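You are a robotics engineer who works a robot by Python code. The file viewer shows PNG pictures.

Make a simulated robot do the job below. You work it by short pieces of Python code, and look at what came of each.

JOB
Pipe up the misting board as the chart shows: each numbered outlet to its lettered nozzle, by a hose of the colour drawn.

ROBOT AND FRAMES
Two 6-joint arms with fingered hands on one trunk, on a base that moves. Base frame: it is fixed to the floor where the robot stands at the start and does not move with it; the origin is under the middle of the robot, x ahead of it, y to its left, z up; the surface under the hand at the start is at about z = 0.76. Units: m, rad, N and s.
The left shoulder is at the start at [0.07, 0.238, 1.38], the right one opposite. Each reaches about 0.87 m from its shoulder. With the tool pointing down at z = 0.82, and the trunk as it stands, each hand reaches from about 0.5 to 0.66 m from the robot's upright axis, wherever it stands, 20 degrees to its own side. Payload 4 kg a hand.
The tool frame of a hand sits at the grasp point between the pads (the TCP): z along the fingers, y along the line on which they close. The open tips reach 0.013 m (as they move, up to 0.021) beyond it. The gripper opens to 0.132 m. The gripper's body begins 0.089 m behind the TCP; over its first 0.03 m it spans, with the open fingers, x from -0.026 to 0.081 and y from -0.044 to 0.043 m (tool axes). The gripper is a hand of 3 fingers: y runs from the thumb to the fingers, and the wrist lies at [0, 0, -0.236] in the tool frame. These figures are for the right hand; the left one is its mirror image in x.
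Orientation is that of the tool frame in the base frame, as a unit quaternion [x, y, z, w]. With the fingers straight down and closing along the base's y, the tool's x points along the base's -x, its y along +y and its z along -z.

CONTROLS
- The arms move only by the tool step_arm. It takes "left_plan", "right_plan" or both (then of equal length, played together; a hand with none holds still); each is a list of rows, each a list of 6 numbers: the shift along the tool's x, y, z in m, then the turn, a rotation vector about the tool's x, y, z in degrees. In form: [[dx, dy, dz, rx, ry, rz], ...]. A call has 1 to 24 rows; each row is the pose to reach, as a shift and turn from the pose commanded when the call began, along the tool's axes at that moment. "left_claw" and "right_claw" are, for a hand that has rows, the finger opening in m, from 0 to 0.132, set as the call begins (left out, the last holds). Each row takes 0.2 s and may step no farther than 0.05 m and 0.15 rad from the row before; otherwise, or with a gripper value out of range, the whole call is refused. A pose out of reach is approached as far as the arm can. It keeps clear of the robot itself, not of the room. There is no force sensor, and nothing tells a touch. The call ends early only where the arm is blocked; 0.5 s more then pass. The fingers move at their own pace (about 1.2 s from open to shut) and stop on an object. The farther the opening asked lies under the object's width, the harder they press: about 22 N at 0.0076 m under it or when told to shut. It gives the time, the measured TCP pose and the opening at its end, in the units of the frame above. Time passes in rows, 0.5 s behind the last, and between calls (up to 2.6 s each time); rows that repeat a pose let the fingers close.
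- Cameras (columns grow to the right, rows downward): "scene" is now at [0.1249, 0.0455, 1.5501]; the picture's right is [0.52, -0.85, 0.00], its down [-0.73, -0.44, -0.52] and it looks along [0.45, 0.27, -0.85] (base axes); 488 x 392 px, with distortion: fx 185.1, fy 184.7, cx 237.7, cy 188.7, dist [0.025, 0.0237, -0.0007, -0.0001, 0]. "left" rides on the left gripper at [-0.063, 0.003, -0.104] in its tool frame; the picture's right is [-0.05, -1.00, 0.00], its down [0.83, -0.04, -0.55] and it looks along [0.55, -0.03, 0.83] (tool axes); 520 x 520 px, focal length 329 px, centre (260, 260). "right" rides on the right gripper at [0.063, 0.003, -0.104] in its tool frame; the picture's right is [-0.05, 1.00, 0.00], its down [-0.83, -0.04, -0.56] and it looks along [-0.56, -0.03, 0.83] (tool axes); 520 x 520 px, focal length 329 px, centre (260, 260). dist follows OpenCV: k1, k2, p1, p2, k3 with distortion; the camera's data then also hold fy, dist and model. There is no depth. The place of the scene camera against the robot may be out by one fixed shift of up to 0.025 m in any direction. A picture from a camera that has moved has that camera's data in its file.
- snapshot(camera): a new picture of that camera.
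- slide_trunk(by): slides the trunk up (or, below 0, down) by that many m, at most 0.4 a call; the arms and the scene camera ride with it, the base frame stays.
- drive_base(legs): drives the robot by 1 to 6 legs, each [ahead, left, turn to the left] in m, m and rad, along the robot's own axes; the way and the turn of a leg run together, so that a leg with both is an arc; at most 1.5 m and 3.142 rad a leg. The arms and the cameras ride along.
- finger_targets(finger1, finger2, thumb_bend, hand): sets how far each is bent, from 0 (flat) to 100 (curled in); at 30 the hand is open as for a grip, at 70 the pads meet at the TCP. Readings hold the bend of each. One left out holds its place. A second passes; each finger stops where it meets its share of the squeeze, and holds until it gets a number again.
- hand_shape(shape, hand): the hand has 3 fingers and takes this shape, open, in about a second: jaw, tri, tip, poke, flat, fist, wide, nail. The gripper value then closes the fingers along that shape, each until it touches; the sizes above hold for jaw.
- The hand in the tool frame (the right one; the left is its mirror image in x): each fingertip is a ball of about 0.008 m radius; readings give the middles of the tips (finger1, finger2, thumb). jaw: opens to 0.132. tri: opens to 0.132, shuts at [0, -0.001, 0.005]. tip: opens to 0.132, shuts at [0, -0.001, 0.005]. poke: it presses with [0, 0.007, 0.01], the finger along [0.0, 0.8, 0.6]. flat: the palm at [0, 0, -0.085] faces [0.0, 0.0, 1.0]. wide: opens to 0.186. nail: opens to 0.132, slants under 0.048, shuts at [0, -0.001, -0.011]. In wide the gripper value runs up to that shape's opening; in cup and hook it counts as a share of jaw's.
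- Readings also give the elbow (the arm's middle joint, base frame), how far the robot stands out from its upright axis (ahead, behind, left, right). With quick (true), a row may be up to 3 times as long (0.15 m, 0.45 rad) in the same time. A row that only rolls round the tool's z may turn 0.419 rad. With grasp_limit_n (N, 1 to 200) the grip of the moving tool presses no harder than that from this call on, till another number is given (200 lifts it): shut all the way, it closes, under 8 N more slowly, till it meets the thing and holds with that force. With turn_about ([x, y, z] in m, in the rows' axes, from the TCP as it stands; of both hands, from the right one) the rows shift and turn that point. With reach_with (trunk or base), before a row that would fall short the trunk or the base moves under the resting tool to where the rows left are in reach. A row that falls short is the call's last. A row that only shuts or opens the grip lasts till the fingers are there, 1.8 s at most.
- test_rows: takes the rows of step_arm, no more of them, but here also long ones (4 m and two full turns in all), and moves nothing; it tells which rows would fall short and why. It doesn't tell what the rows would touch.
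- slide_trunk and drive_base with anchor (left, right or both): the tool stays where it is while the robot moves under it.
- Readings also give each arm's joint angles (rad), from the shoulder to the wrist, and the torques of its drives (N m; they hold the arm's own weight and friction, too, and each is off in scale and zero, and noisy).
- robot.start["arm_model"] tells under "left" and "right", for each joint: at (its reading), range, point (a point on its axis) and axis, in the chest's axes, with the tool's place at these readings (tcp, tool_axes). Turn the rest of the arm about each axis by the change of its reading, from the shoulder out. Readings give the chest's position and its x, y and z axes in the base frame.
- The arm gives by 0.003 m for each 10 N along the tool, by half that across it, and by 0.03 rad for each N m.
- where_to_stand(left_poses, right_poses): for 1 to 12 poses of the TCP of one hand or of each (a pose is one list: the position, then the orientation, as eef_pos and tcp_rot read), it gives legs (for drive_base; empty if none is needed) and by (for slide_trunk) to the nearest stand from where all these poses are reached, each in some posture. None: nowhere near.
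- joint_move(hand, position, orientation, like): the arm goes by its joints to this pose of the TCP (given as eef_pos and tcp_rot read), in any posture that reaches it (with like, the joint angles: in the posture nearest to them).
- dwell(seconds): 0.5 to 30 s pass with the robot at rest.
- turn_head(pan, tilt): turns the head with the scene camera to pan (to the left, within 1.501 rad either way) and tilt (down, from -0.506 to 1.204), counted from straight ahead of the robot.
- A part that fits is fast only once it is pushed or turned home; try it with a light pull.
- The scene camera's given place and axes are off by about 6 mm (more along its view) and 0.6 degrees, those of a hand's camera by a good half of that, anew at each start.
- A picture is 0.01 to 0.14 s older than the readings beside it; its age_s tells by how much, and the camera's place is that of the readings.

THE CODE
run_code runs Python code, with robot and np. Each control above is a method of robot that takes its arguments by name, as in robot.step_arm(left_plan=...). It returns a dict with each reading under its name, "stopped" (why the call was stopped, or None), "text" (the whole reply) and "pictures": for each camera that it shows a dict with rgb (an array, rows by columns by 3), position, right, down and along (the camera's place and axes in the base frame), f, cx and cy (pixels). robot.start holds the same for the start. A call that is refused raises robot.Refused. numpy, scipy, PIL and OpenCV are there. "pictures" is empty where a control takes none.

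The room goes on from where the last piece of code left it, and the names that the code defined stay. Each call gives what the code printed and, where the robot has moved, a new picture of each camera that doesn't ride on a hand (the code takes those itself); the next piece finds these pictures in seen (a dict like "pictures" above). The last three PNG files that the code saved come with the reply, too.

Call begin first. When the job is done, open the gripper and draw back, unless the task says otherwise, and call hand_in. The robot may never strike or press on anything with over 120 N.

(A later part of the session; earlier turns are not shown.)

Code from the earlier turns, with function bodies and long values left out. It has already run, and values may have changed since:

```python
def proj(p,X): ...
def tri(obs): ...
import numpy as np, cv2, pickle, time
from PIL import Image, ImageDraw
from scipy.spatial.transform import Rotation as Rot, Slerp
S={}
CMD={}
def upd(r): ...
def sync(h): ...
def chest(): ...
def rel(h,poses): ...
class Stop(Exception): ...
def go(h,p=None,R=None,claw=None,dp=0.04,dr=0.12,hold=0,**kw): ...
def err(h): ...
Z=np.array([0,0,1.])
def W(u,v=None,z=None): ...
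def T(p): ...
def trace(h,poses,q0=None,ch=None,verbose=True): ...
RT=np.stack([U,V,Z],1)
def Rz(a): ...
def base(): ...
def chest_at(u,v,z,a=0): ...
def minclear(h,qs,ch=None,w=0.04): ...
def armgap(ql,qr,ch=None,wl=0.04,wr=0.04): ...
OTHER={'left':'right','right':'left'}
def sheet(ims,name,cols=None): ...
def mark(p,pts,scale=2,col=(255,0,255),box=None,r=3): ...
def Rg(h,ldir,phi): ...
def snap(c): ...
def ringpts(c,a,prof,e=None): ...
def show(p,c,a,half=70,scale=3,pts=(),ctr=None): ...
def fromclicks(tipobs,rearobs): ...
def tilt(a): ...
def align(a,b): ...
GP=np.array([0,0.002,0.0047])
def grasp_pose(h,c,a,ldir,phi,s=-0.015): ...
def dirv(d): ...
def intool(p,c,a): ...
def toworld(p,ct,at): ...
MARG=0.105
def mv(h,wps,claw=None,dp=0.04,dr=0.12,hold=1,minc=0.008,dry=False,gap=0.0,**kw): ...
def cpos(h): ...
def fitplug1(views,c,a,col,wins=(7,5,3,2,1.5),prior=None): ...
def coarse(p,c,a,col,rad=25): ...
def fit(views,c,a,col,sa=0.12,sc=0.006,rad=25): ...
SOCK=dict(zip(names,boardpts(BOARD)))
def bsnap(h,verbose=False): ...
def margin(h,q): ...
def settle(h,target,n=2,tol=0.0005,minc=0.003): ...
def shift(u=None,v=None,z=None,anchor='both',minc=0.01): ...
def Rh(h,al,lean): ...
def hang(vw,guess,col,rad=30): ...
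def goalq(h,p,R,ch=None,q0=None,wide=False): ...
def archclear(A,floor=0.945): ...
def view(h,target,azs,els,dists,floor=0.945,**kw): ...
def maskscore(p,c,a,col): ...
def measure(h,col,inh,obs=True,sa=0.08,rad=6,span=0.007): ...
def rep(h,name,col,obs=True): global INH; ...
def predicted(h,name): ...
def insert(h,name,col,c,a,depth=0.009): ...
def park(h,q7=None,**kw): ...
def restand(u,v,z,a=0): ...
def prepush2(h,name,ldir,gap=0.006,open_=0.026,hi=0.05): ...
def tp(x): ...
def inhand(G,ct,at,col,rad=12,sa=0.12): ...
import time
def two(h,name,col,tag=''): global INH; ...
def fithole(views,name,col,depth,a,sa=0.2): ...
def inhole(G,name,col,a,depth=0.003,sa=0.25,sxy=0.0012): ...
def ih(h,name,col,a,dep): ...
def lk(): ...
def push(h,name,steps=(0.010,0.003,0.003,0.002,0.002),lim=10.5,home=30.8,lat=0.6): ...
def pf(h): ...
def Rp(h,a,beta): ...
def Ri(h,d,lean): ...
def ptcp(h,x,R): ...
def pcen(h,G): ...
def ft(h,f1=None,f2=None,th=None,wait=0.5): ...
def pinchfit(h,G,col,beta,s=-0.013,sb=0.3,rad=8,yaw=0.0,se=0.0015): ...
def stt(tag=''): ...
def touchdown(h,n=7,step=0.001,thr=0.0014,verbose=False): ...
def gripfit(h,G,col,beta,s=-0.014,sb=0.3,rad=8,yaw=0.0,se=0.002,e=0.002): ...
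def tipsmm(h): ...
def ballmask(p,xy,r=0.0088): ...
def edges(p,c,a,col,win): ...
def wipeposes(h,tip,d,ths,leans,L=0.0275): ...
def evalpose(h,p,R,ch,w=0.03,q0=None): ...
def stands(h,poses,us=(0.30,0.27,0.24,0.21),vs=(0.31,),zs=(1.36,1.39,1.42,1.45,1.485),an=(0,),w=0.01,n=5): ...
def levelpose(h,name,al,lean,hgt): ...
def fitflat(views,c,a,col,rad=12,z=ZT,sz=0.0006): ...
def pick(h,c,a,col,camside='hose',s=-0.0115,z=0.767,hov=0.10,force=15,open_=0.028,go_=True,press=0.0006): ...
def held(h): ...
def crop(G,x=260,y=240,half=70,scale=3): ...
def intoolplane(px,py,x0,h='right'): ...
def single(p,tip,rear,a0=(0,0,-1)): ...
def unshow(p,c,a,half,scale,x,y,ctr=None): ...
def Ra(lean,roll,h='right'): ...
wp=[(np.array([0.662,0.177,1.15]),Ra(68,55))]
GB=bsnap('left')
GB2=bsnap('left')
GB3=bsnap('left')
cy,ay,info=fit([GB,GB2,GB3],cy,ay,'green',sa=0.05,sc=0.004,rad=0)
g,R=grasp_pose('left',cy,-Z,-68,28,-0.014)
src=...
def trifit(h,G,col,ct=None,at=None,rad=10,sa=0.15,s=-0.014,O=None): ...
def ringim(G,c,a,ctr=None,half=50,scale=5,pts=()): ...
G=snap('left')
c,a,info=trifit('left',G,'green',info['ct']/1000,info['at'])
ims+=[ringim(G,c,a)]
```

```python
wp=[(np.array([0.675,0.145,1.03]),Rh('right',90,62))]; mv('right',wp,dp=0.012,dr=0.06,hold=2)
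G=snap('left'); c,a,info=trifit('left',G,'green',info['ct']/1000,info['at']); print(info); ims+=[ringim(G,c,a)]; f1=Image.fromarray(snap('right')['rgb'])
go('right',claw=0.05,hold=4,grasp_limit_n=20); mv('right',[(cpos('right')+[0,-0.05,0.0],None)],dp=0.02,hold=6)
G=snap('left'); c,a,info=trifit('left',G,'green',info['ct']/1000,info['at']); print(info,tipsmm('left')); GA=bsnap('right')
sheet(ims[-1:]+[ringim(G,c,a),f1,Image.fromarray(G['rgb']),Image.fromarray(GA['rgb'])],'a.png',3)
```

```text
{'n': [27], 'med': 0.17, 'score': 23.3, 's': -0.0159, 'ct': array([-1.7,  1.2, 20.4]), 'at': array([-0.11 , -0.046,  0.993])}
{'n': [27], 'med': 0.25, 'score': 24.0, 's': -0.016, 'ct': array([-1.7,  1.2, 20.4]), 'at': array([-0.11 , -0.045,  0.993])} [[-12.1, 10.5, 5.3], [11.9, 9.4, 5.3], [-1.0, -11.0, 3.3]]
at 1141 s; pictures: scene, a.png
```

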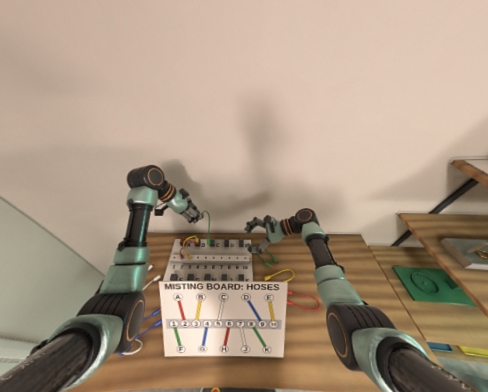

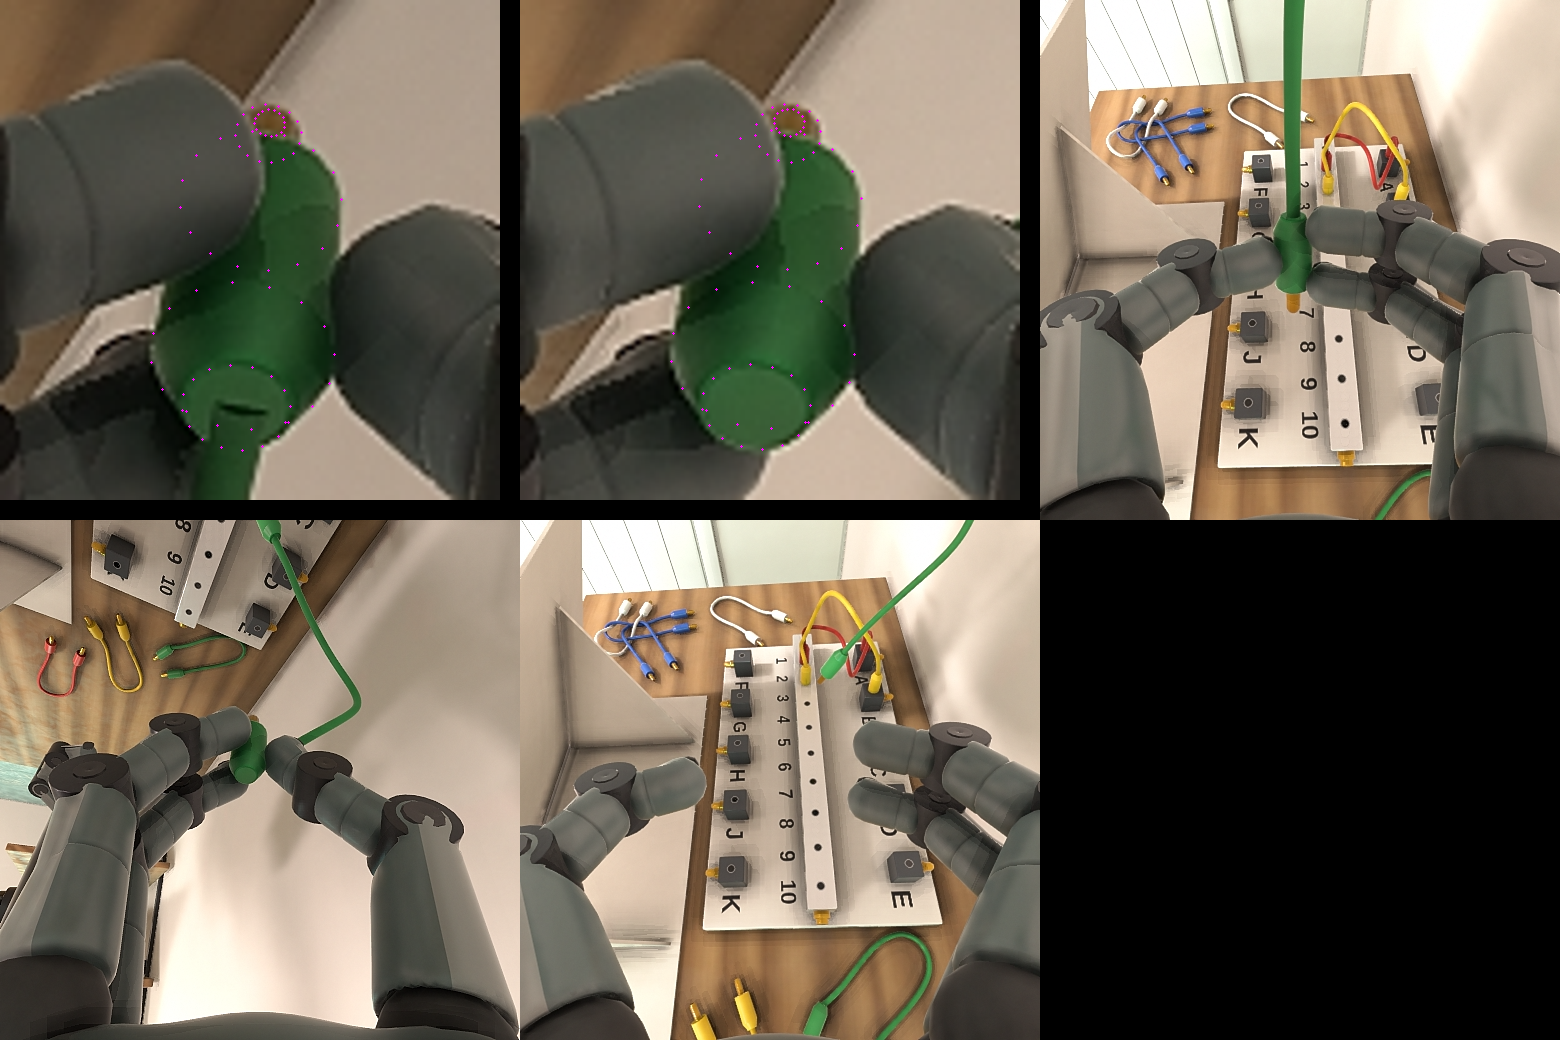

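```python
INHL=(info['ct']/1000,np.array(info['at']))
print({k:S[k] for k in S if 'stand' in k or 'out' in k or 'ahead' in k})
xr=T(tri([(G,274,20),(GA,323,134)])[0]); print('X rear',xr)
upd(robot.turn_head(pan=0.9,tilt=1.2)); P1=snap('scene'); upd(robot.turn_head(pan=0.0,tilt=1.2)); P2=snap('scene')
pts=[W(u_,v_,0) for u_ in (0.3,0.35) for v_ in (0.55,0.6,0.65)]+[W(0.295,0.657,0.76)]
b=base(); pts+=[W(b[0]+du,b[1]+dv,0.25) for du in(-0.23,0.23) for dv in(-0.23,0.23)]
sheet([mark(P1,pts,scale=1.7),mark(P2,pts,scale=1.7)],'a.png')
```

```text
{'stands out': [0.629, 0.26, 0.312, 0.293], "left joints allow a turn about the tool's z of": [0.349, -5.411], "right joints allow a turn about the tool's z of": [2.967, -2.793], 'right hand out of reach, approached as far as the arm can': "row 3 (row 3: the arm would meet the robot's body; short by 0.008 m and 0.087 rad)", 'left hand out of reach, approached as far as the arm can': "row 1 (row 1: the arm would meet the robot's body; short by 0.003 m and 0.0 rad)"}
X rear [0.732  0.2637 0.93  ]
at 1144 s; pictures: scene, a.png
```

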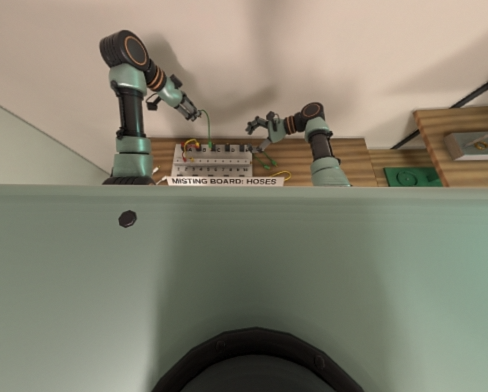

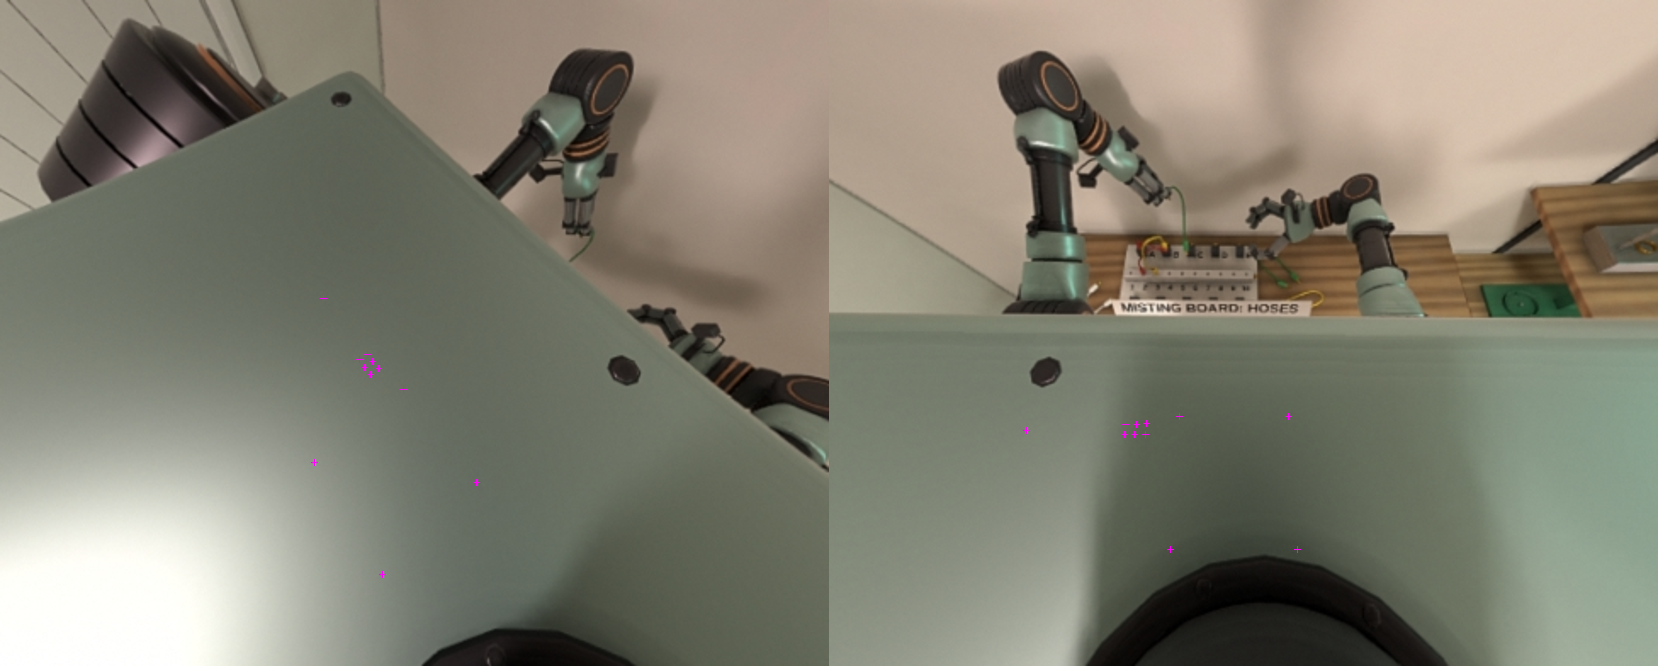

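```python
upd(robot.turn_head(pan=0.0,tilt=0.75))
src='''
def baseok(u,v,a,m=0.03):
    c,s=np.cos(np.radians(a)),np.sin(np.radians(a))
    for leg in ([(x,0.585) for x in(0.30,0.33,0.36)]+[(x,-0.50) for x in(0.30,0.33,0.36)]):
        d=np.array(leg)-[u,v]; x,y=c*d[0]+s*d[1],-s*d[0]+c*d[1]
        if np.hypot(max(abs(x)-0.24,0),max(abs(y)-0.235,0))<m: return False
    return u+0.09*abs(s)<=0.306
def stands2(h,poses,us,vs,zs,an,w=0.01,n=3):
    out=[]
    for a in an:
      for v in vs:
        for u in us:
          if baseok(u,v,a): out+=stands(h,poses,(u,),(v,),zs,(a,),w)
    out.sort(key=lambda x:-x[0]); return [(x[1],float(x[2]),float(x[3]),x[4],float(x[5])) for x in out[:n]]
def tripose(h,name,ldir,lean,hgt):
    R=Rg(h,ldir,lean); return SOCK[name]+[0,0,hgt+0.0138+0.016]-T(R@np.array([0,0.002,0.0047])),R
'''
open('lib27.py','a').write(src); exec(src)
t0=time.time()
for name in ('1','F','4','G','5','C','6','H'):
    ld=120 if name in 'FGH' else 65
    ps=[tripose('right',name,ld,8,hg) for hg in (-0.02,0.05)]
    print(name,stands2('right',ps,(0.28,0.24,0.20,0.16),(0.31,0.27,0.23),(1.45,1.485),(8,15,22,30,38,46),n=2))
print(time.time()-t0)
```

```text
1 [((0.16, 0.31, 1.485, 38), 0.29, 0.048, 'chart', 0.93), ((0.16, 0.27, 1.485, 38), 0.23, 0.06, 'chart', 0.77)]
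F [((0.2, 0.23, 1.485, 46), 0.12, 0.032, 'chart', 1.22), ((0.2, 0.23, 1.45, 46), 0.13, 0.015, 'chart', 1.38)]
4 [((0.16, 0.27, 1.485, 30), 0.28, 0.045, 'chart', 0.97), ((0.16, 0.23, 1.485, 30), 0.21, 0.053, 'chart', 0.85)]
G [((0.16, 0.31, 1.45, 46), 0.12, 0.022, 'chart', 1.6), ((0.2, 0.27, 1.45, 46), 0.12, 0.016, 'chart', 1.64)]
5 [((0.16, 0.27, 1.485, 30), 0.35, 0.042, 'chart', 1.06), ((0.2, 0.23, 1.485, 30), 0.23, 0.037, 'chart', 1.14)]
C [((0.2, 0.23, 1.45, 22), 0.21, 0.042, 'wall', 0.72), ((0.16, 0.27, 1.45, 30), 0.45, 0.042, 'wall', 0.8)]
6 [((0.16, 0.23, 1.485, 22), 0.21, 0.052, 'chart', 0.87), ((0.16, 0.27, 1.485, 30), 0.42, 0.041, 'chart', 1.12)]
H [((0.16, 0.31, 1.45, 46), 0.14, 0.039, 'chart', 1.66), ((0.2, 0.27, 1.45, 46), 0.16, 0.029, 'chart', 1.73)]
12.577869415283203
at 1146 s; pictures: scene
```

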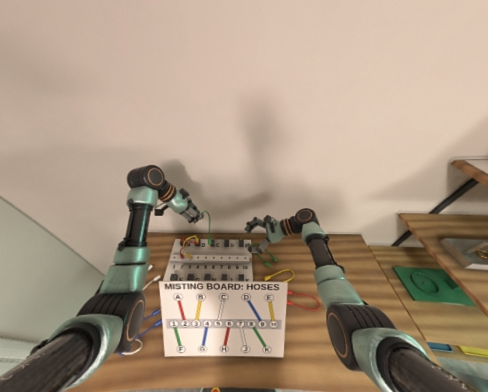

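```python
GA=bsnap('right'); cx,ax=fromclicks([(GA,301,163)]+[(G,258,-8)],[(GA,323,134),(G,274,20)]); print(cx,ax)
upd(robot.hand_shape(shape='jaw',hand='right')); go('right',claw=0.04,hold=0)
mv('right',[(np.array([0.68,0.06,1.04]),Rh('right',90,55))],dp=0.02,hold=0)
wp=[(np.array([0.665,0.23,1.19]),Rg('left',-70,58))]; mv('left',wp,dry=True); mv('left',wp,dp=0.01,dr=0.05,hold=6)
G=bsnap('left'); GA=bsnap('right'); c,a,info=trifit('left',G,'green',*INHL); print(info)
sheet([Image.fromarray(G['rgb']).resize((780,780)),Image.fromarray(GA['rgb']).resize((780,780))],'a.png')
```

```text
[0.7216 0.2624 0.9079] [-0.426  -0.0538 -0.9031]
left err 0.0000 margin 0.23 clear 0.139 wall armgap 0.184 q [ 0.22  0.25  0.    1.86  1.16 -1.51 -2.49]
{'n': [29], 'med': 0.27, 'score': 24.8, 's': -0.0157, 'ct': array([-1.9,  1. , 20.1]), 'at': array([-0.124, -0.065,  0.99 ])}
at 1154 s; pictures: scene, a.png
```

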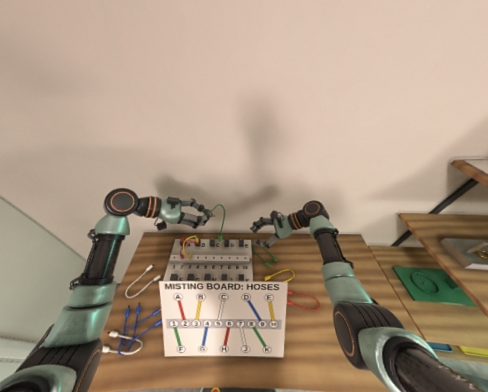

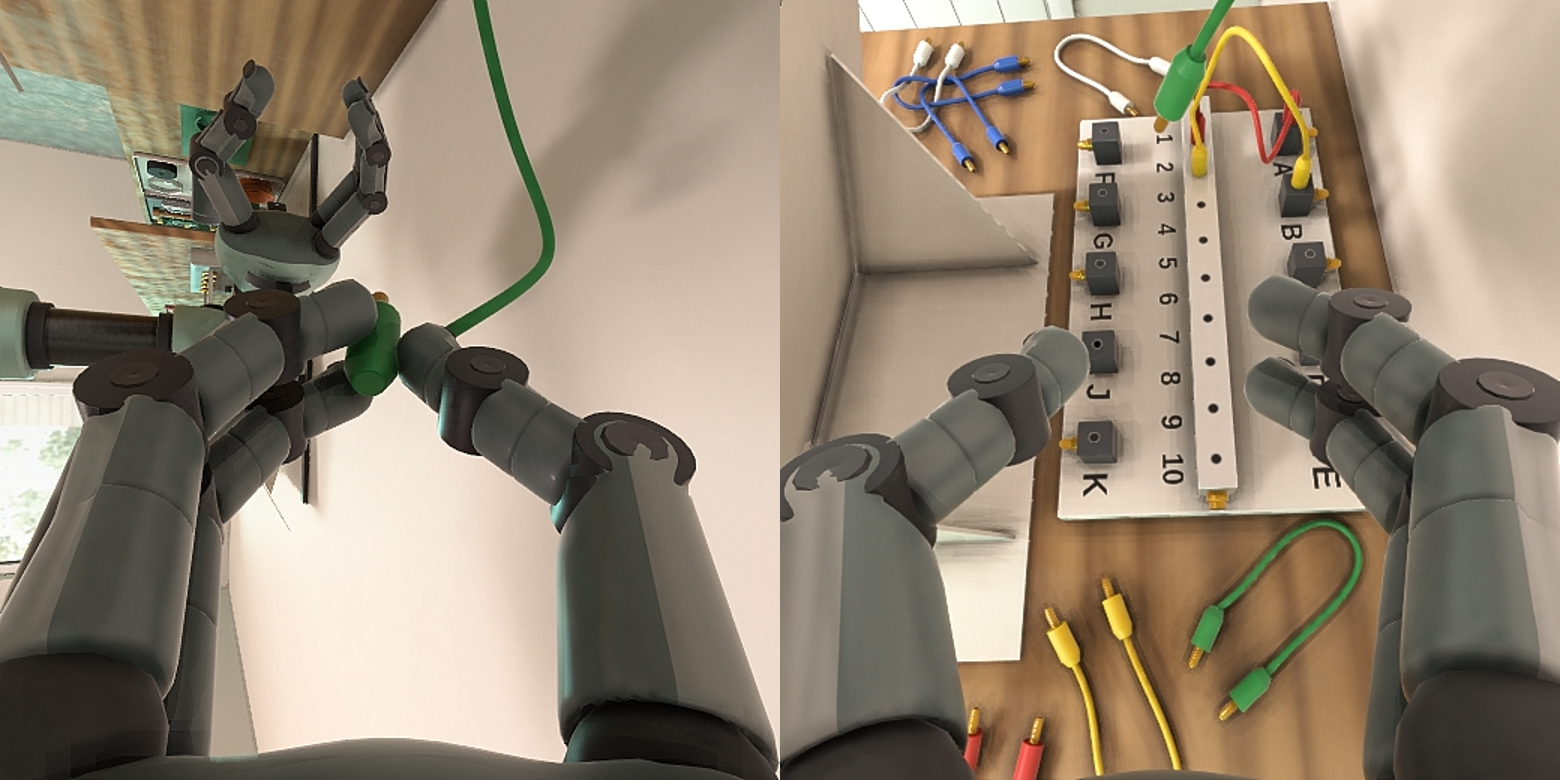

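```python
cx,ax=single(GA,((1158-780)/1.5,130/1.5),((1194-780)/1.5,50/1.5),(-0.4,0,-0.9)); print(cx,ax)
mv('right',[(np.array([0.675,0.11,0.99]),Rh('right',90,62))],dp=0.02,hold=3); GA2=bsnap('right')
cx,ax,info=fit([GA,GA2],cx,ax,'green',sa=0.2,sc=0.02,rad=50); print(cx,ax,tilt(ax),info)
def Rtri(h,a,cam,phi):
    """tool along a plug with axis a; camera toward table direction cam; wrist swung phi away from the camera side"""
    z=np.array(a,float)/np.linalg.norm(a); x=dirv(cam)-z*(dirv(cam)@z); x/=np.linalg.norm(x); p=np.radians(phi)
    z,x=z*np.cos(p)+x*np.sin(p),x*np.cos(p)-z*np.sin(p)
    if h=='left': x=-x
    return RT@np.stack([x,np.cross(z,x),z],1)
def tripod(h,c,a,cam,phi,s=-0.0145,aa=None):
    R=Rtri(h,a if aa is None else aa,cam,phi); return np.array(c)+s*np.array(a)-T(R@GP),R
for cam,ph in ((90,15),(90,25),(110,25),(-65,-25),(-115,-25)):
    g,R=tripod('right',cx,ax,cam,ph); r=evalpose('right',g,R,chest(),0.03)
    print(cam,ph,g,None if r is None else (r[0].round(2),round(r[1],2),round(r[2],3),r[3],round(armgap(S['left_joint angles'],r[0],None,0.01,0.03),3)))
sheet([show(GA,cx,ax,50,5),show(GA2,cx,ax,50,5),Image.fromarray(GA2['rgb'])],'a.png')
```

```text
[0.6824 0.2136 0.9869] [-0.4188  0.0046 -0.9081]
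[0.6792 0.1947 0.9997] [-0.4373  0.0982 -0.8939] (np.float64(26.6), np.float64(167.0)) {'n': [49, 100], 'med': 0.16, 'score': 122.2, 'sh': array([ 2.3, -0.2, -0.5,  0.3, -0.1, -0.8])}
90 15 [0.6857 0.1916 1.0175] None
90 25 [0.6855 0.1909 1.0172] None
110 25 [0.6862 0.1904 1.0168] None
-65 -25 [0.6897 0.1918 1.0153] None
-115 -25 [0.6883 0.1903 1.0158] (array([ 0.86, -0.33,  0.  ,  0.47,  0.34, -1.48, -2.41]), np.float64(-0.08), np.float64(0.091), 'wall', np.float64(0.073))
at 1155 s; pictures: scene, a.png
```

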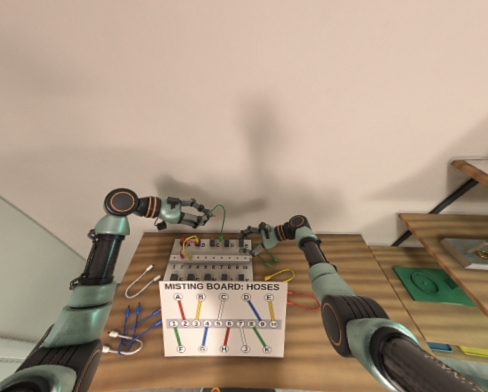

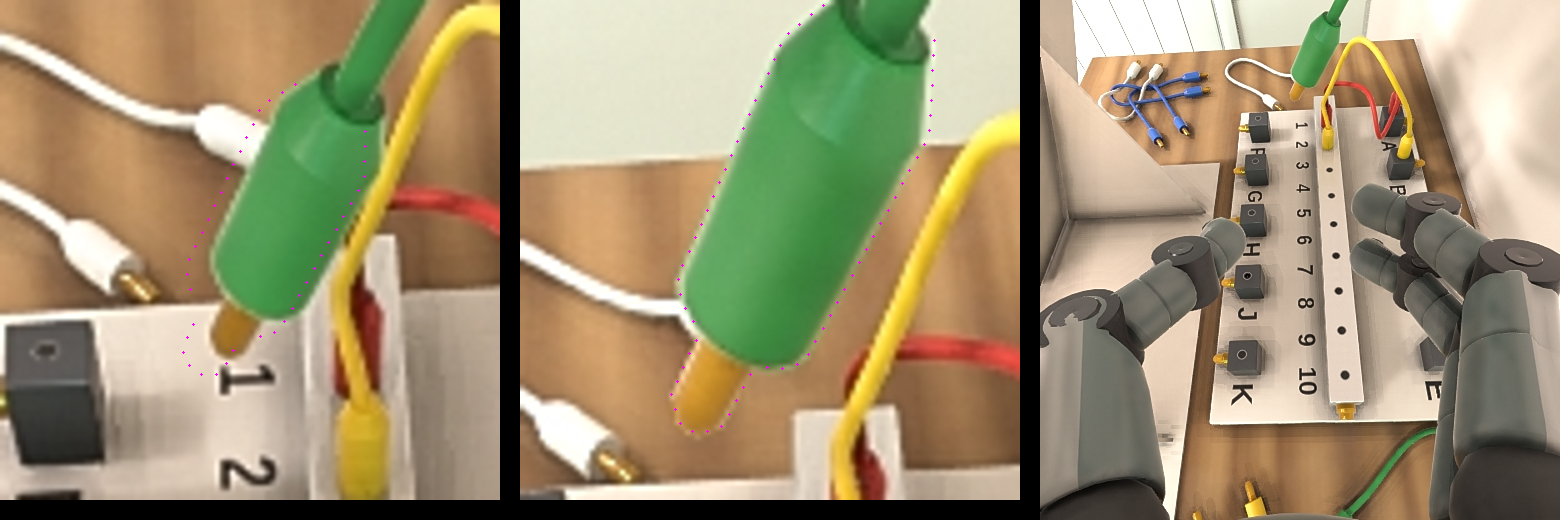

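```python
for ub,vb in ((0.17,0.24),(0.19,0.25),(0.17,0.255)):
    ch=chest_at(ub,vb,1.485); rb=evalpose('left',np.array([0.665,0.23,1.19]),Rg('left',-75,70),ch,0.01)
    for cam,ph in ((90,20),(90,28)):
        g,R=tripod('right',cx,ax,cam,ph); r=evalpose('right',g,R,ch,0.03)
        print(ub,vb,'L',rb[0].round(2),round(rb[1],2),'R',ph,None if r is None else (r[0].round(2),round(r[1],2),round(r[2],3),r[3],round(armgap(rb[0],r[0],ch,0.01,0.03),3)))
```

```text
0.17 0.24 L [ 0.12 -0.12  0.    1.86  1.03 -1.51 -2.68] 0.13 R 20 (array([ 0.73, -0.15,  0.  ,  0.74,  0.4 , -1.84,  0.27]), np.float64(0.1), np.float64(0.058), 'wall', np.float64(0.06))
0.17 0.24 L [ 0.12 -0.12  0.    1.86  1.03 -1.51 -2.68] 0.13 R 28 (array([ 0.68, -0.1 ,  0.  ,  0.77,  0.56, -1.81,  0.26]), np.float64(0.15), np.float64(0.066), 'wall', np.float64(0.067))
0.19 0.25 L [ 0.06 -0.18  0.    1.92  0.98 -1.54 -2.69] 0.08 R 20 (array([ 0.62, -0.15,  0.  ,  0.93,  0.4 , -1.92,  0.28]), np.float64(0.09), np.float64(0.057), 'wall', np.float64(0.06))
0.19 0.25 L [ 0.06 -0.18  0.    1.92  0.98 -1.54 -2.69] 0.08 R 28 (array([ 0.58, -0.09,  0.  ,  0.95,  0.57, -1.88,  0.29]), np.float64(0.12), np.float64(0.066), 'wall', np.float64(0.067))
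0.17 0.255 L [ 0.12 -0.18  0.    1.85  0.98 -1.52 -2.7 ] 0.08 R 20 (array([ 0.72, -0.13,  0.  ,  0.76,  0.41, -1.86,  0.25]), np.float64(0.13), np.float64(0.058), 'wall', np.float64(0.06))
0.17 0.255 L [ 0.12 -0.18  0.    1.85  0.98 -1.52 -2.7 ] 0.08 R 28 (array([ 0.68, -0.08,  0.  ,  0.79,  0.57, -1.83,  0.25]), np.float64(0.18), np.float64(0.066), 'wall', np.float64(0.067))
at 1155 s; pictures: none, as the robot has not moved
```

```python
mv('left',[(np.array([0.665,0.23,1.19]),Rg('left',-75,70))],dp=0.01,dr=0.04,hold=1)
mv('right',[(np.array([0.675,0.09,1.02]),Rh('right',90,50))],dp=0.02,hold=0)
shift(0.17,0.238,1.485); go('right',hold=3); GA=bsnap('right')
cx,ax,info=fit([GA],cx,ax,'green',sa=0.15,sc=0.02,rad=60); print(cx,ax,info)
g,R=tripod('right',cx,ax,90,26); pre=g+T(R@np.array([-0.03,0,-0.035]))
mv('right',[(pre,R)],dp=0.015,dr=0.08,hold=3); GA2=bsnap('right')
cx,ax,info=fit([GA,GA2],cx,ax,'green',sa=0.15,sc=0.01,rad=40); print(cx,ax,tilt(ax),info)
sheet([show(GA,cx,ax,50,5),show(GA2,cx,ax,50,5),Image.fromarray(GA2['rgb'])],'a.png')
```

```text
[0.6799 0.1944 1.0021] [-0.4287  0.1048 -0.8974] {'n': [80], 'med': 0.37, 'score': 61.3, 'sh': array([-0.,  0., -0.])}
right err 0.0000 margin 0.10 clear 0.060 wall armgap 0.088 q [ 0.67 -0.05  0.    0.87  0.57 -1.91  0.25]
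Traceback (most recent call last):
  File "code221", line 6, in <module>
    mv('right',[(pre,R)],dp=0.015,dr=0.08,hold=3); GA2=bsnap('right')
    ~~^^^^^^^^^^^^^^^^^^^^^^^^^^^^^^^^^^^^^^^^^^^
Stop: plan refused
at 1163 s; pictures: scene
```

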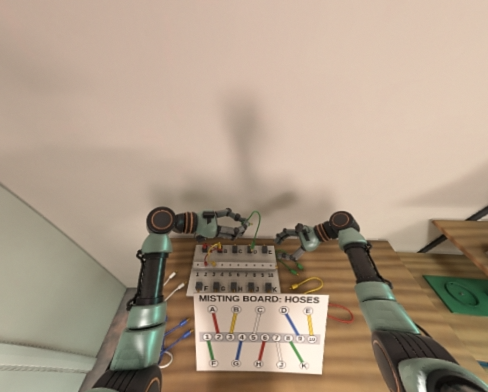

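```python
def less(a,f): 
    x=np.array([a[0]*f,a[1]*f,a[2]]); return x/np.linalg.norm(x)
g,R=tripod('right',cx,ax,90,28,aa=less(ax,0.8)); pre=g+[0,-0.04,0.0]
mv('right',[(pre,R)],dp=0.015,dr=0.08,hold=3); GA2=bsnap('right')
cx,ax,info=fit([GA,GA2],cx,ax,'green',sa=0.15,sc=0.01,rad=40); print(cx,ax,tilt(ax),info,S['right_joint angles'])
sheet([show(GA,cx,ax,50,5),show(GA2,cx,ax,50,5),Image.fromarray(GA2['rgb'])],'a.png')
```

```text
[0.6797 0.1874 1.009 ] [-0.4102  0.1569 -0.8984] (np.float64(26.1), np.float64(159.0)) {'n': [80, 49], 'med': 0.35, 'score': 98.1, 'sh': array([ 0. ,  1.1, -0.1, -0.7, -0.7, -0.4])} [0.564, -0.052, 0.0, 1.028, 0.572, -1.873, 0.237]
at 1165 s; pictures: scene, a.png
```

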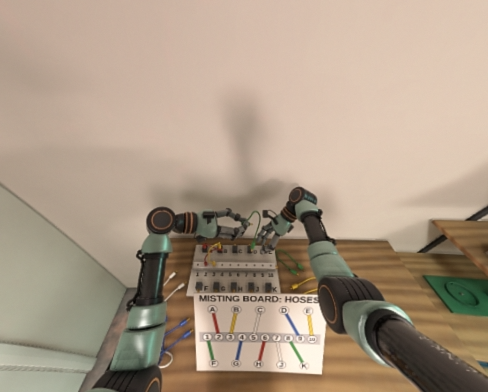

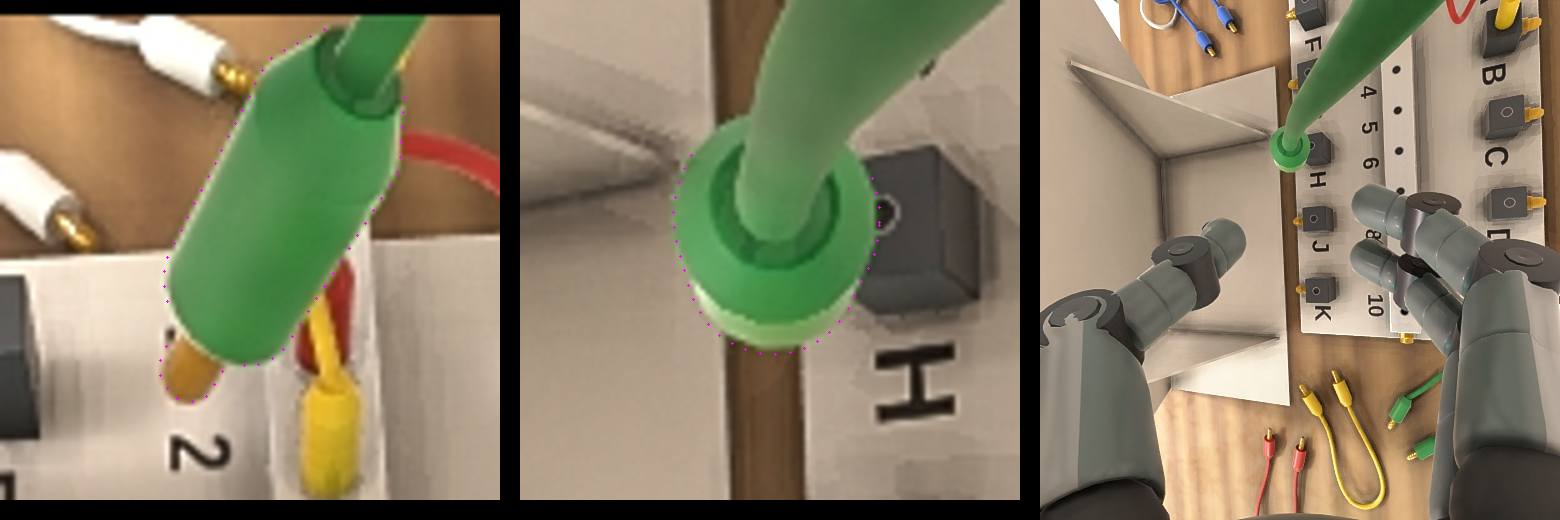

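```python
g,R=tripod('right',cx,ax,90,26,aa=less(ax,0.85)); ims=[]
mv('right',[(g+[0,-0.016,0],R)],dp=0.006,hold=3,claw=0.034); G1=bsnap('right'); ims.append(ringim(G1,cx,ax))
c1,a1,info=fit([GA,GA2,G1],cx,ax,'green',sa=0.1,sc=0.004,rad=0); print(c1,a1,info); ims.append(ringim(G1,c1,a1))
sheet(ims+[Image.fromarray(G1['rgb'])],'a.png')
```

```text
[0.6796 0.1876 1.0083] [-0.4048  0.1505 -0.9019] {'n': [79, 49, 51], 'med': 0.32, 'score': 134.6, 'sh': array([ 0.3,  0.5, -0.1, -0.6, -0.1,  0.1, -0.8, -0.3,  0.1])}
at 1166 s; pictures: scene, a.png
```

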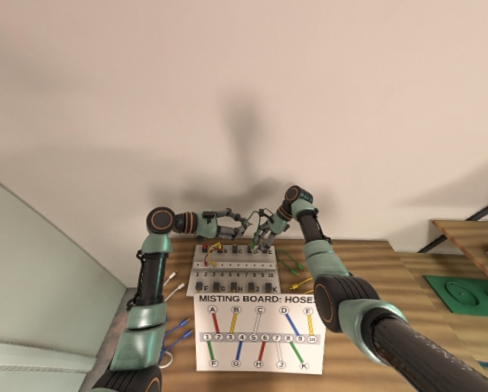

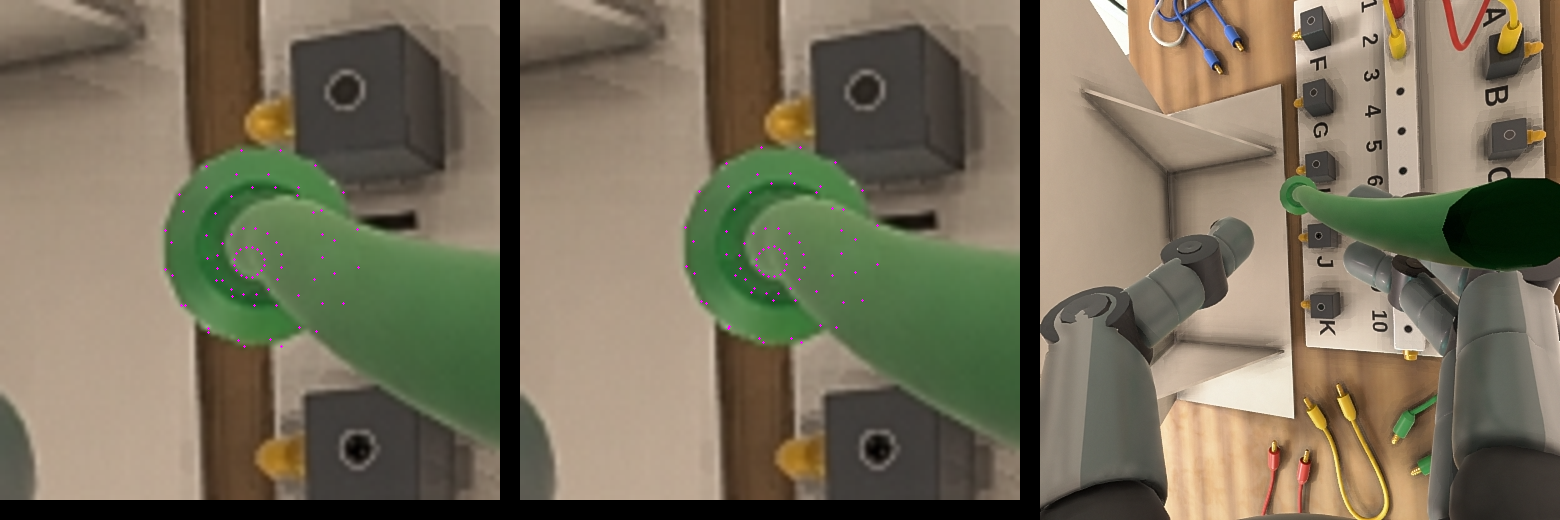

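```python
cx,ax=c1,a1; g,R=tripod('right',cx,ax,90,24,aa=less(ax,0.9),s=-0.014); ims=[]
mv('right',[(g,R)],dp=0.004,hold=3,claw=0.028); settle('right',g,n=1); G1=bsnap('right'); ims.append(ringim(G1,cx,ax,half=70,scale=3)); 
c1,a1,info=inhand(G1,*intool(G1,cx,ax),'green',rad=15); print(c1-cx,a1,info['score'],intool(G1,c1-0.014*a1,a1)); ims.append(ringim(G1,c1,a1,half=70,scale=3))
sheet(ims+[Image.fromarray(G1['rgb'])],'a.png')
```

```text
[ 0.0052  0.0015 -0.0021] [-0.3519  0.1208 -0.9282] 32.5 (array([0.0019, 0.0067, 0.0059]), array([-0.4235,  0.0217,  0.9056]))
at 1169 s; pictures: scene, a.png
```

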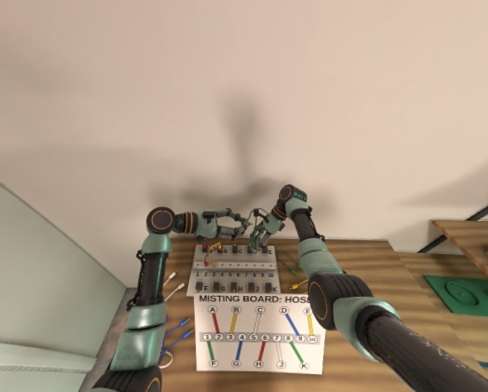

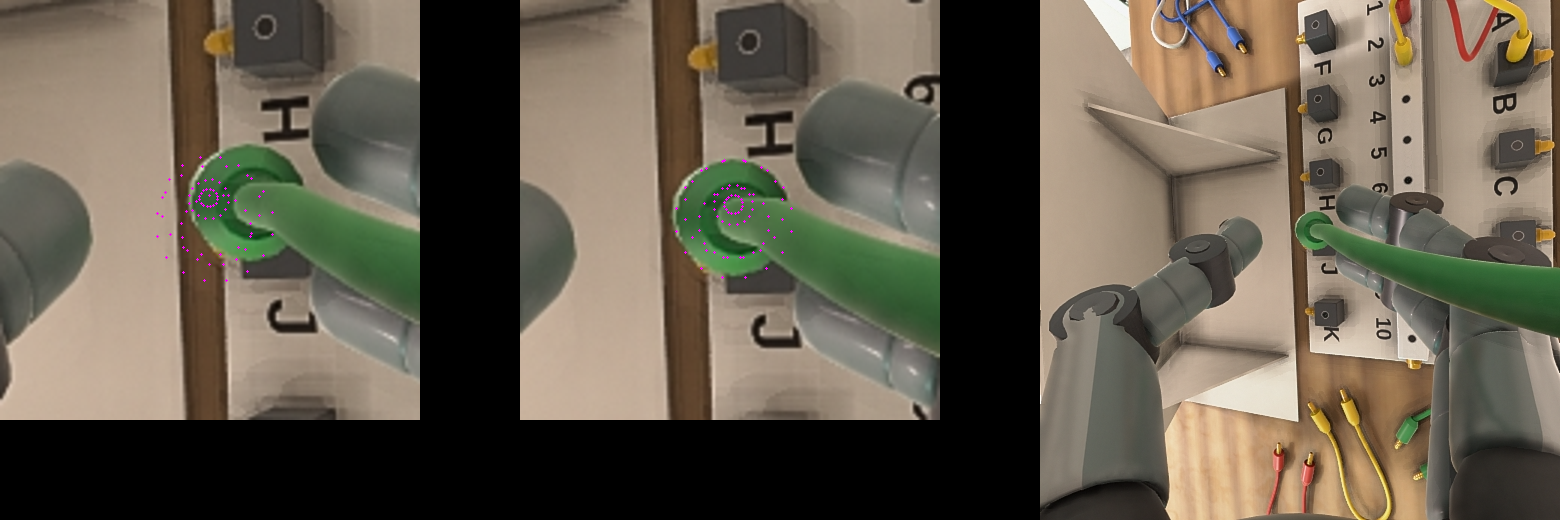

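```python
ims=[]
for w in (0.018,0.011,0.0055):
    go('right',claw=w,hold=2,grasp_limit_n=20); G=snap('right'); print(w,tipsmm('right')); ims.append(crop(G,270,240,60,4))
upd(robot.dwell(seconds=3)); G=snap('right'); ims.append(crop(G,270,240,60,4)); print(tipsmm('right'))
c,a,info=trifit('right',G,'green',at=[-0.25,0,1]); print(info); ims.append(ringim(G,c,a,half=60,scale=4)); ims.append(Image.fromarray(snap('left')['rgb']))
sheet(ims,'a.png',3)
```

```text
0.018 [[12.1, 17.6, 4.0], [-11.3, 17.6, 5.2], [-0.2, -18.0, 4.3]]
0.011 [[11.4, 11.0, 4.1], [-11.7, 13.6, 5.3], [0.4, -11.2, 3.4]]
0.0055 [[12.4, 8.8, 3.9], [-11.1, 12.3, 3.9], [0.0, -10.5, 2.5]]
[[12.4, 8.8, 3.9], [-11.1, 12.3, 3.9], [0.0, -10.5, 2.5]]
{'n': [13], 'med': 0.12, 'score': 10.3, 's': -0.0137, 'ct': array([-5. ,  3. , 17.3]), 'at': array([-0.359, -0.026,  0.933])}
at 1175 s; pictures: scene, a.png
```

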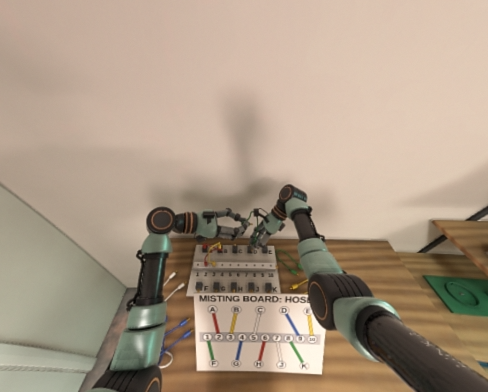

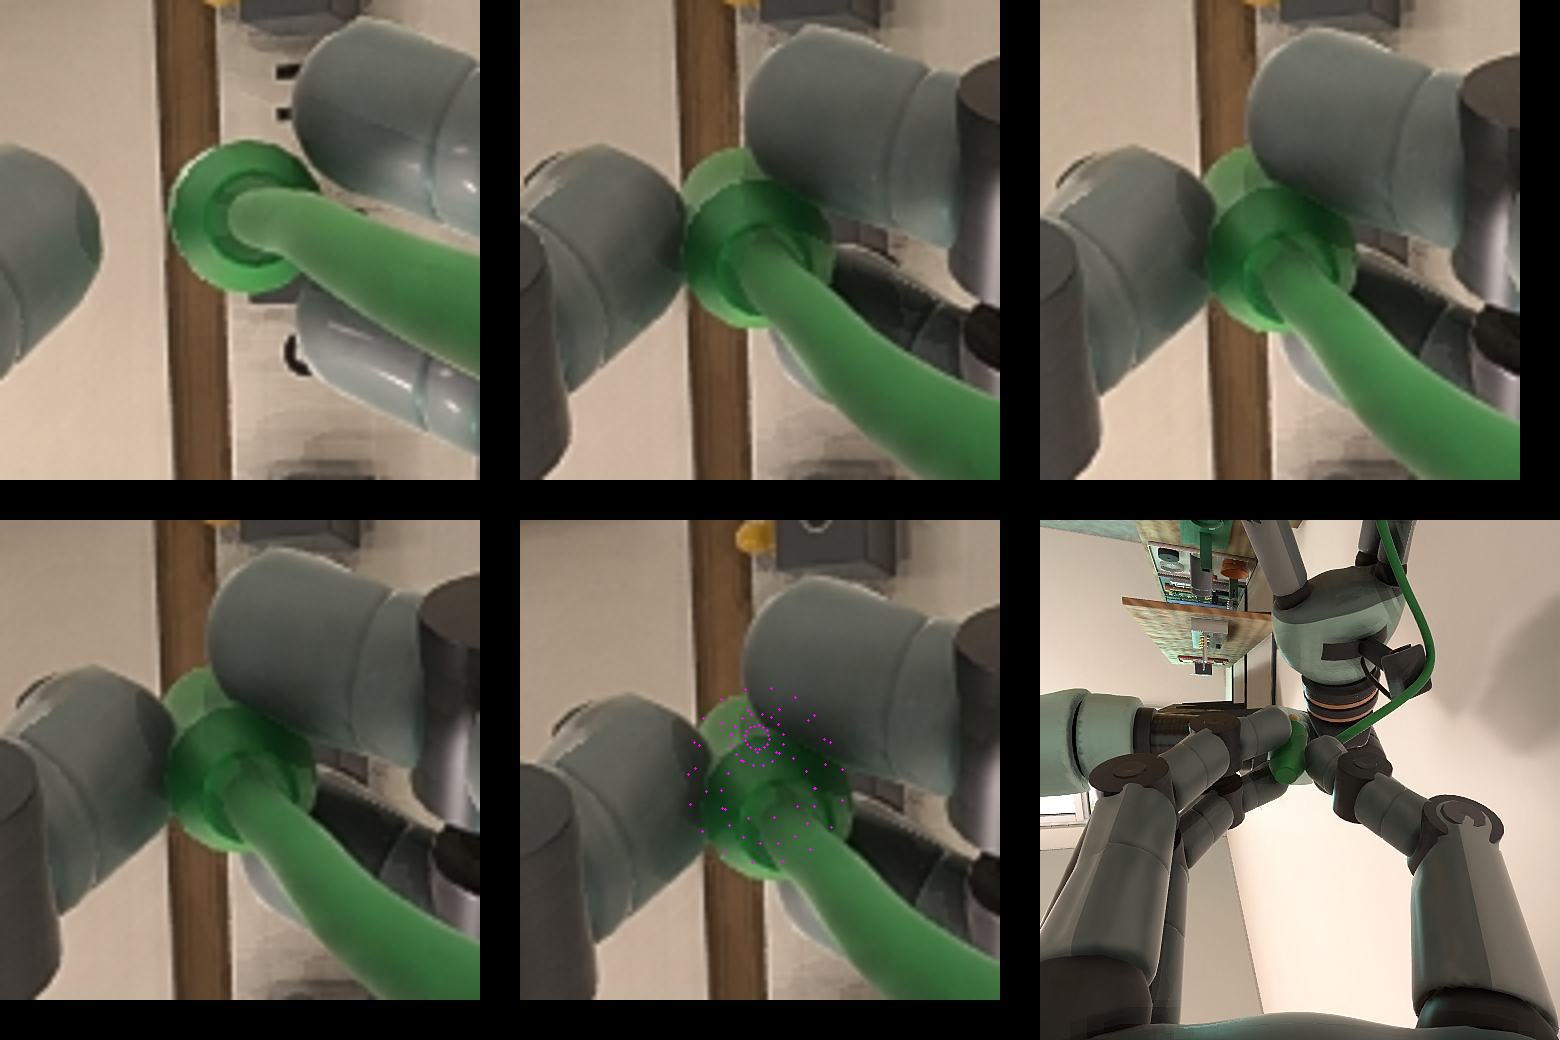

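```python
src='''
def mv2(wl,wr,dp=0.012,dr=0.06,hold=1,minc=0.008,dry=False,gap=0.02,dmax=0.2,tol=0.008):
    """both hands together through matching lists of waypoints"""
    P={}; cur={h:CMD[h] for h in OTHER}; P={h:[] for h in OTHER}
    for a,b in zip(wl,wr):
        tg={}; n=1
        for h,(p,R) in(('left',a),('right',b)):
            tg[h]=(cur[h][0] if p is None else W(p),cur[h][1] if R is None else R)
            n=max(n,int(np.ceil(max(np.linalg.norm(tg[h][0]-cur[h][0])/dp,Rot.from_matrix(cur[h][1].T@tg[h][1]).magnitude()/dr))))
        for h in OTHER:
            rv=Rot.from_matrix(cur[h][1].T@tg[h][1]).as_rotvec()
            P[h]+=[(cur[h][0]+(tg[h][0]-cur[h][0])*i/n,cur[h][1]@Rot.from_rotvec(rv*i/n).as_matrix()) for i in range(1,n+1)]
        cur=tg
    Q={}; bad=False; msg=''
    for h in OTHER:
        w,mm,Q[h]=trace(h,P[h],verbose=False); c=minclear(h,Q[h],w=S[h+'_width']); mrg=min(MARG,margin(h,np.array(S[h+'_joint angles']))-0.015)
        bad|=w>1e-3 or mm<mrg or c[0]<minc; msg+='%s err %.4f margin %.2f clear %.3f %s q %s\\n'%(h,w,mm,c[0],c[1],Q[h][-1].round(2))
    g=min(armgap(a,b,None,S['left_width'],S['right_width']) for a,b in zip(Q['left'],Q['right'])); d=max(np.linalg.norm(a[0]-b[0]) for a,b in zip(P['left'],P['right']))
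    bad|=g<gap or d>dmax; msg+='gap %.3f max dist %.3f rows %d'%(g,d,len(P['left']))
    if bad or dry: print(msg)
    if dry: return not bad
    if bad: raise Stop('plan refused')
    for h in OTHER: P[h]+=[P[h][-1]]*hold
    for i in range(0,len(P['left']),24):
        r=upd(robot.step_arm(left_plan=rel('left',P['left'][i:i+24]),right_plan=rel('right',P['right'][i:i+24])))
        for h in OTHER: CMD[h]=P[h][i:i+24][-1]
        e=[err(h) for h in OTHER]
        if r['stopped'] or 'short' in r['text'] or any(np.linalg.norm(x[0])>tol*1000 or np.linalg.norm(x[1])>2.5 for x in e):
            print('OFF',r['stopped'],e,[l for l in r['text'].split('\\n') if 'short' in l or 'block' in l]); sync('left'); sync('right'); raise Stop('move off')
def carry(pose,st_from,st_to):
    """the pose that rides with the base from stand st_to back to stand st_from; stands are (u,v,z,deg)"""
    Rr=Rz(st_from[3]-st_to[3]); p=np.array(st_from[:3])+Rr@(np.array(pose[0])-np.array(st_to[:3])); return p,Rr@pose[1]
def here(): b=base(); return (b[0],b[1],S['chest position'][2],np.degrees(b[2]))
def plugpose(h,inh,name,cam,hgt):
    """tool pose that holds the plug upright, pin tip hgt above the socket, camera toward cam"""
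    R0=Rg(h,cam+180,0); R=align(R0@inh[1],-Z)@R0; return SOCK[name]+[0,0,hgt+0.0138]-T(R@inh[0]),R
def both(st,pl,pr):
    ch=chest_at(*st[:3],np.radians(st[3])); a=evalpose('left',*pl,ch,0.01); b=evalpose('right',*pr,ch,0.01)
    f=lambda r:None if r is None else (r[0].round(2).tolist(),round(float(r[1]),2),round(float(r[2]),3),r[3])
    print(st,baseok(st[0],st[1],st[3]),'L',f(a),'R',f(b),'gap',None if a is None or b is None else round(armgap(a[0],b[0],ch,0.01,0.01),3),'d',np.linalg.norm(pl[0]-pr[0]).round(3))
'''
open('lib27.py','a').write(src); exec(src)
INHR=(np.array([-0.004,0.002,0.018]),np.array([-0.28,-0.05,0.96]))
for st_ in ((0.16,0.31,1.485,30),(0.16,0.31,1.485,34),(0.19,0.30,1.485,30)):
    for hg,dz in ((-0.02,0),(0.15,0.15)):
        pr=plugpose('right',INHR,'1',110,hg); pl=(np.array([0.645,0.545,0.92+dz]),Rg('left',-58,62)); both(st_,pl,pr)
```

```text
(0.16, 0.31, 1.485, 30) False L None R ([0.47, -0.01, 0.0, 0.62, 0.3, -1.02, 0.03], 0.24, 0.067, 'chart') gap None d 0.165
(0.16, 0.31, 1.485, 30) False L None R ([0.3, -0.02, 0.0, 1.44, 0.25, -1.64, 0.21], 0.23, 0.099, 'chart') gap None d 0.153
(0.16, 0.31, 1.485, 34) False L None R ([0.38, 0.05, 0.0, 0.77, 0.35, -1.06, 0.07], 0.3, 0.057, 'chart') gap None d 0.165
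(0.16, 0.31, 1.485, 34) False L None R ([0.25, 0.07, 0.0, 1.51, 0.33, -1.64, 0.27], 0.33, 0.096, 'chart') gap None d 0.153
(0.19, 0.3, 1.485, 30) False L ([0.57, -0.07, 0.0, 0.39, 1.14, -1.22, 2.63], 0.19, 0.154, 'table') R ([0.37, -0.06, 0.0, 0.79, 0.25, -1.07, 0.08], 0.2, 0.055, 'chart') gap 0.058 d 0.165
(0.19, 0.3, 1.485, 30) False L None R ([0.24, -0.09, 0.0, 1.53, 0.18, -1.66, 0.22], 0.17, 0.095, 'chart') gap None d 0.153
at 1175 s; pictures: none, as the robot has not moved
```

```python
for st_ in ((0.17,0.27,1.485,35),(0.19,0.26,1.485,38),(0.16,0.29,1.485,33),(0.17,0.27,1.46,35)):
    for hg,dz in ((-0.02,0),(0.15,0.15)):
        pr=plugpose('right',INHR,'1',112,hg); pl=(np.array([0.635,0.53,0.935+dz]),Rg('left',-68+st_[3],64)); both(st_,pl,pr)
```

```text
(0.17, 0.27, 1.485, 35) True L ([0.24, -0.18, 0.0, 0.92, 1.09, -0.97, 2.96], 0.04, 0.143, 'chart') R ([0.44, -0.0, 0.0, 0.67, 0.31, -1.02, 0.08], 0.25, 0.066, 'chart') gap 0.046 d 0.169
(0.17, 0.27, 1.485, 35) True L ([0.12, -0.27, 0.0, 1.56, 0.79, -1.28, -2.86], -0.01, 0.149, 'chart') R ([0.29, -0.01, 0.0, 1.46, 0.26, -1.63, 0.26], 0.25, 0.099, 'chart') gap 0.048 d 0.155
(0.19, 0.26, 1.485, 38) True L ([0.19, -0.2, 0.0, 0.98, 1.06, -0.97, 2.97], 0.03, 0.142, 'chart') R ([0.33, 0.01, 0.0, 0.85, 0.3, -1.07, 0.15], 0.26, 0.055, 'chart') gap 0.046 d 0.169
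(0.19, 0.26, 1.485, 38) True L ([0.07, -0.3, 0.0, 1.61, 0.76, -1.29, -2.87], -0.05, 0.147, 'chart') R ([0.21, 0.01, 0.0, 1.56, 0.27, -1.64, 0.32], 0.26, 0.095, 'chart') gap 0.048 d 0.155
(0.16, 0.29, 1.485, 33) True L ([0.24, -0.18, 0.0, 0.92, 1.09, -0.97, 2.96], 0.04, 0.144, 'chart') R ([0.48, 0.0, 0.0, 0.62, 0.32, -1.02, 0.03], 0.26, 0.069, 'chart') gap 0.047 d 0.169
(0.16, 0.29, 1.485, 33) True L ([0.11, -0.28, 0.0, 1.56, 0.78, -1.28, -2.86], -0.02, 0.15, 'chart') R ([0.3, 0.01, 0.0, 1.44, 0.27, -1.64, 0.22], 0.26, 0.1, 'chart') gap 0.049 d 0.155
(0.17, 0.27, 1.46, 35) True L None R ([0.38, -0.0, 0.0, 0.86, 0.29, -1.14, 0.12], 0.25, 0.04, 'chart') gap None d 0.169
(0.17, 0.27, 1.46, 35) True L ([0.12, -0.29, 0.0, 1.63, 0.75, -1.33, -2.81], -0.03, 0.149, 'chart') R ([0.3, -0.01, 0.0, 1.53, 0.26, -1.71, 0.28], 0.25, 0.084, 'chart') gap 0.048 d 0.155
at 1175 s; pictures: none, as the robot has not moved
```

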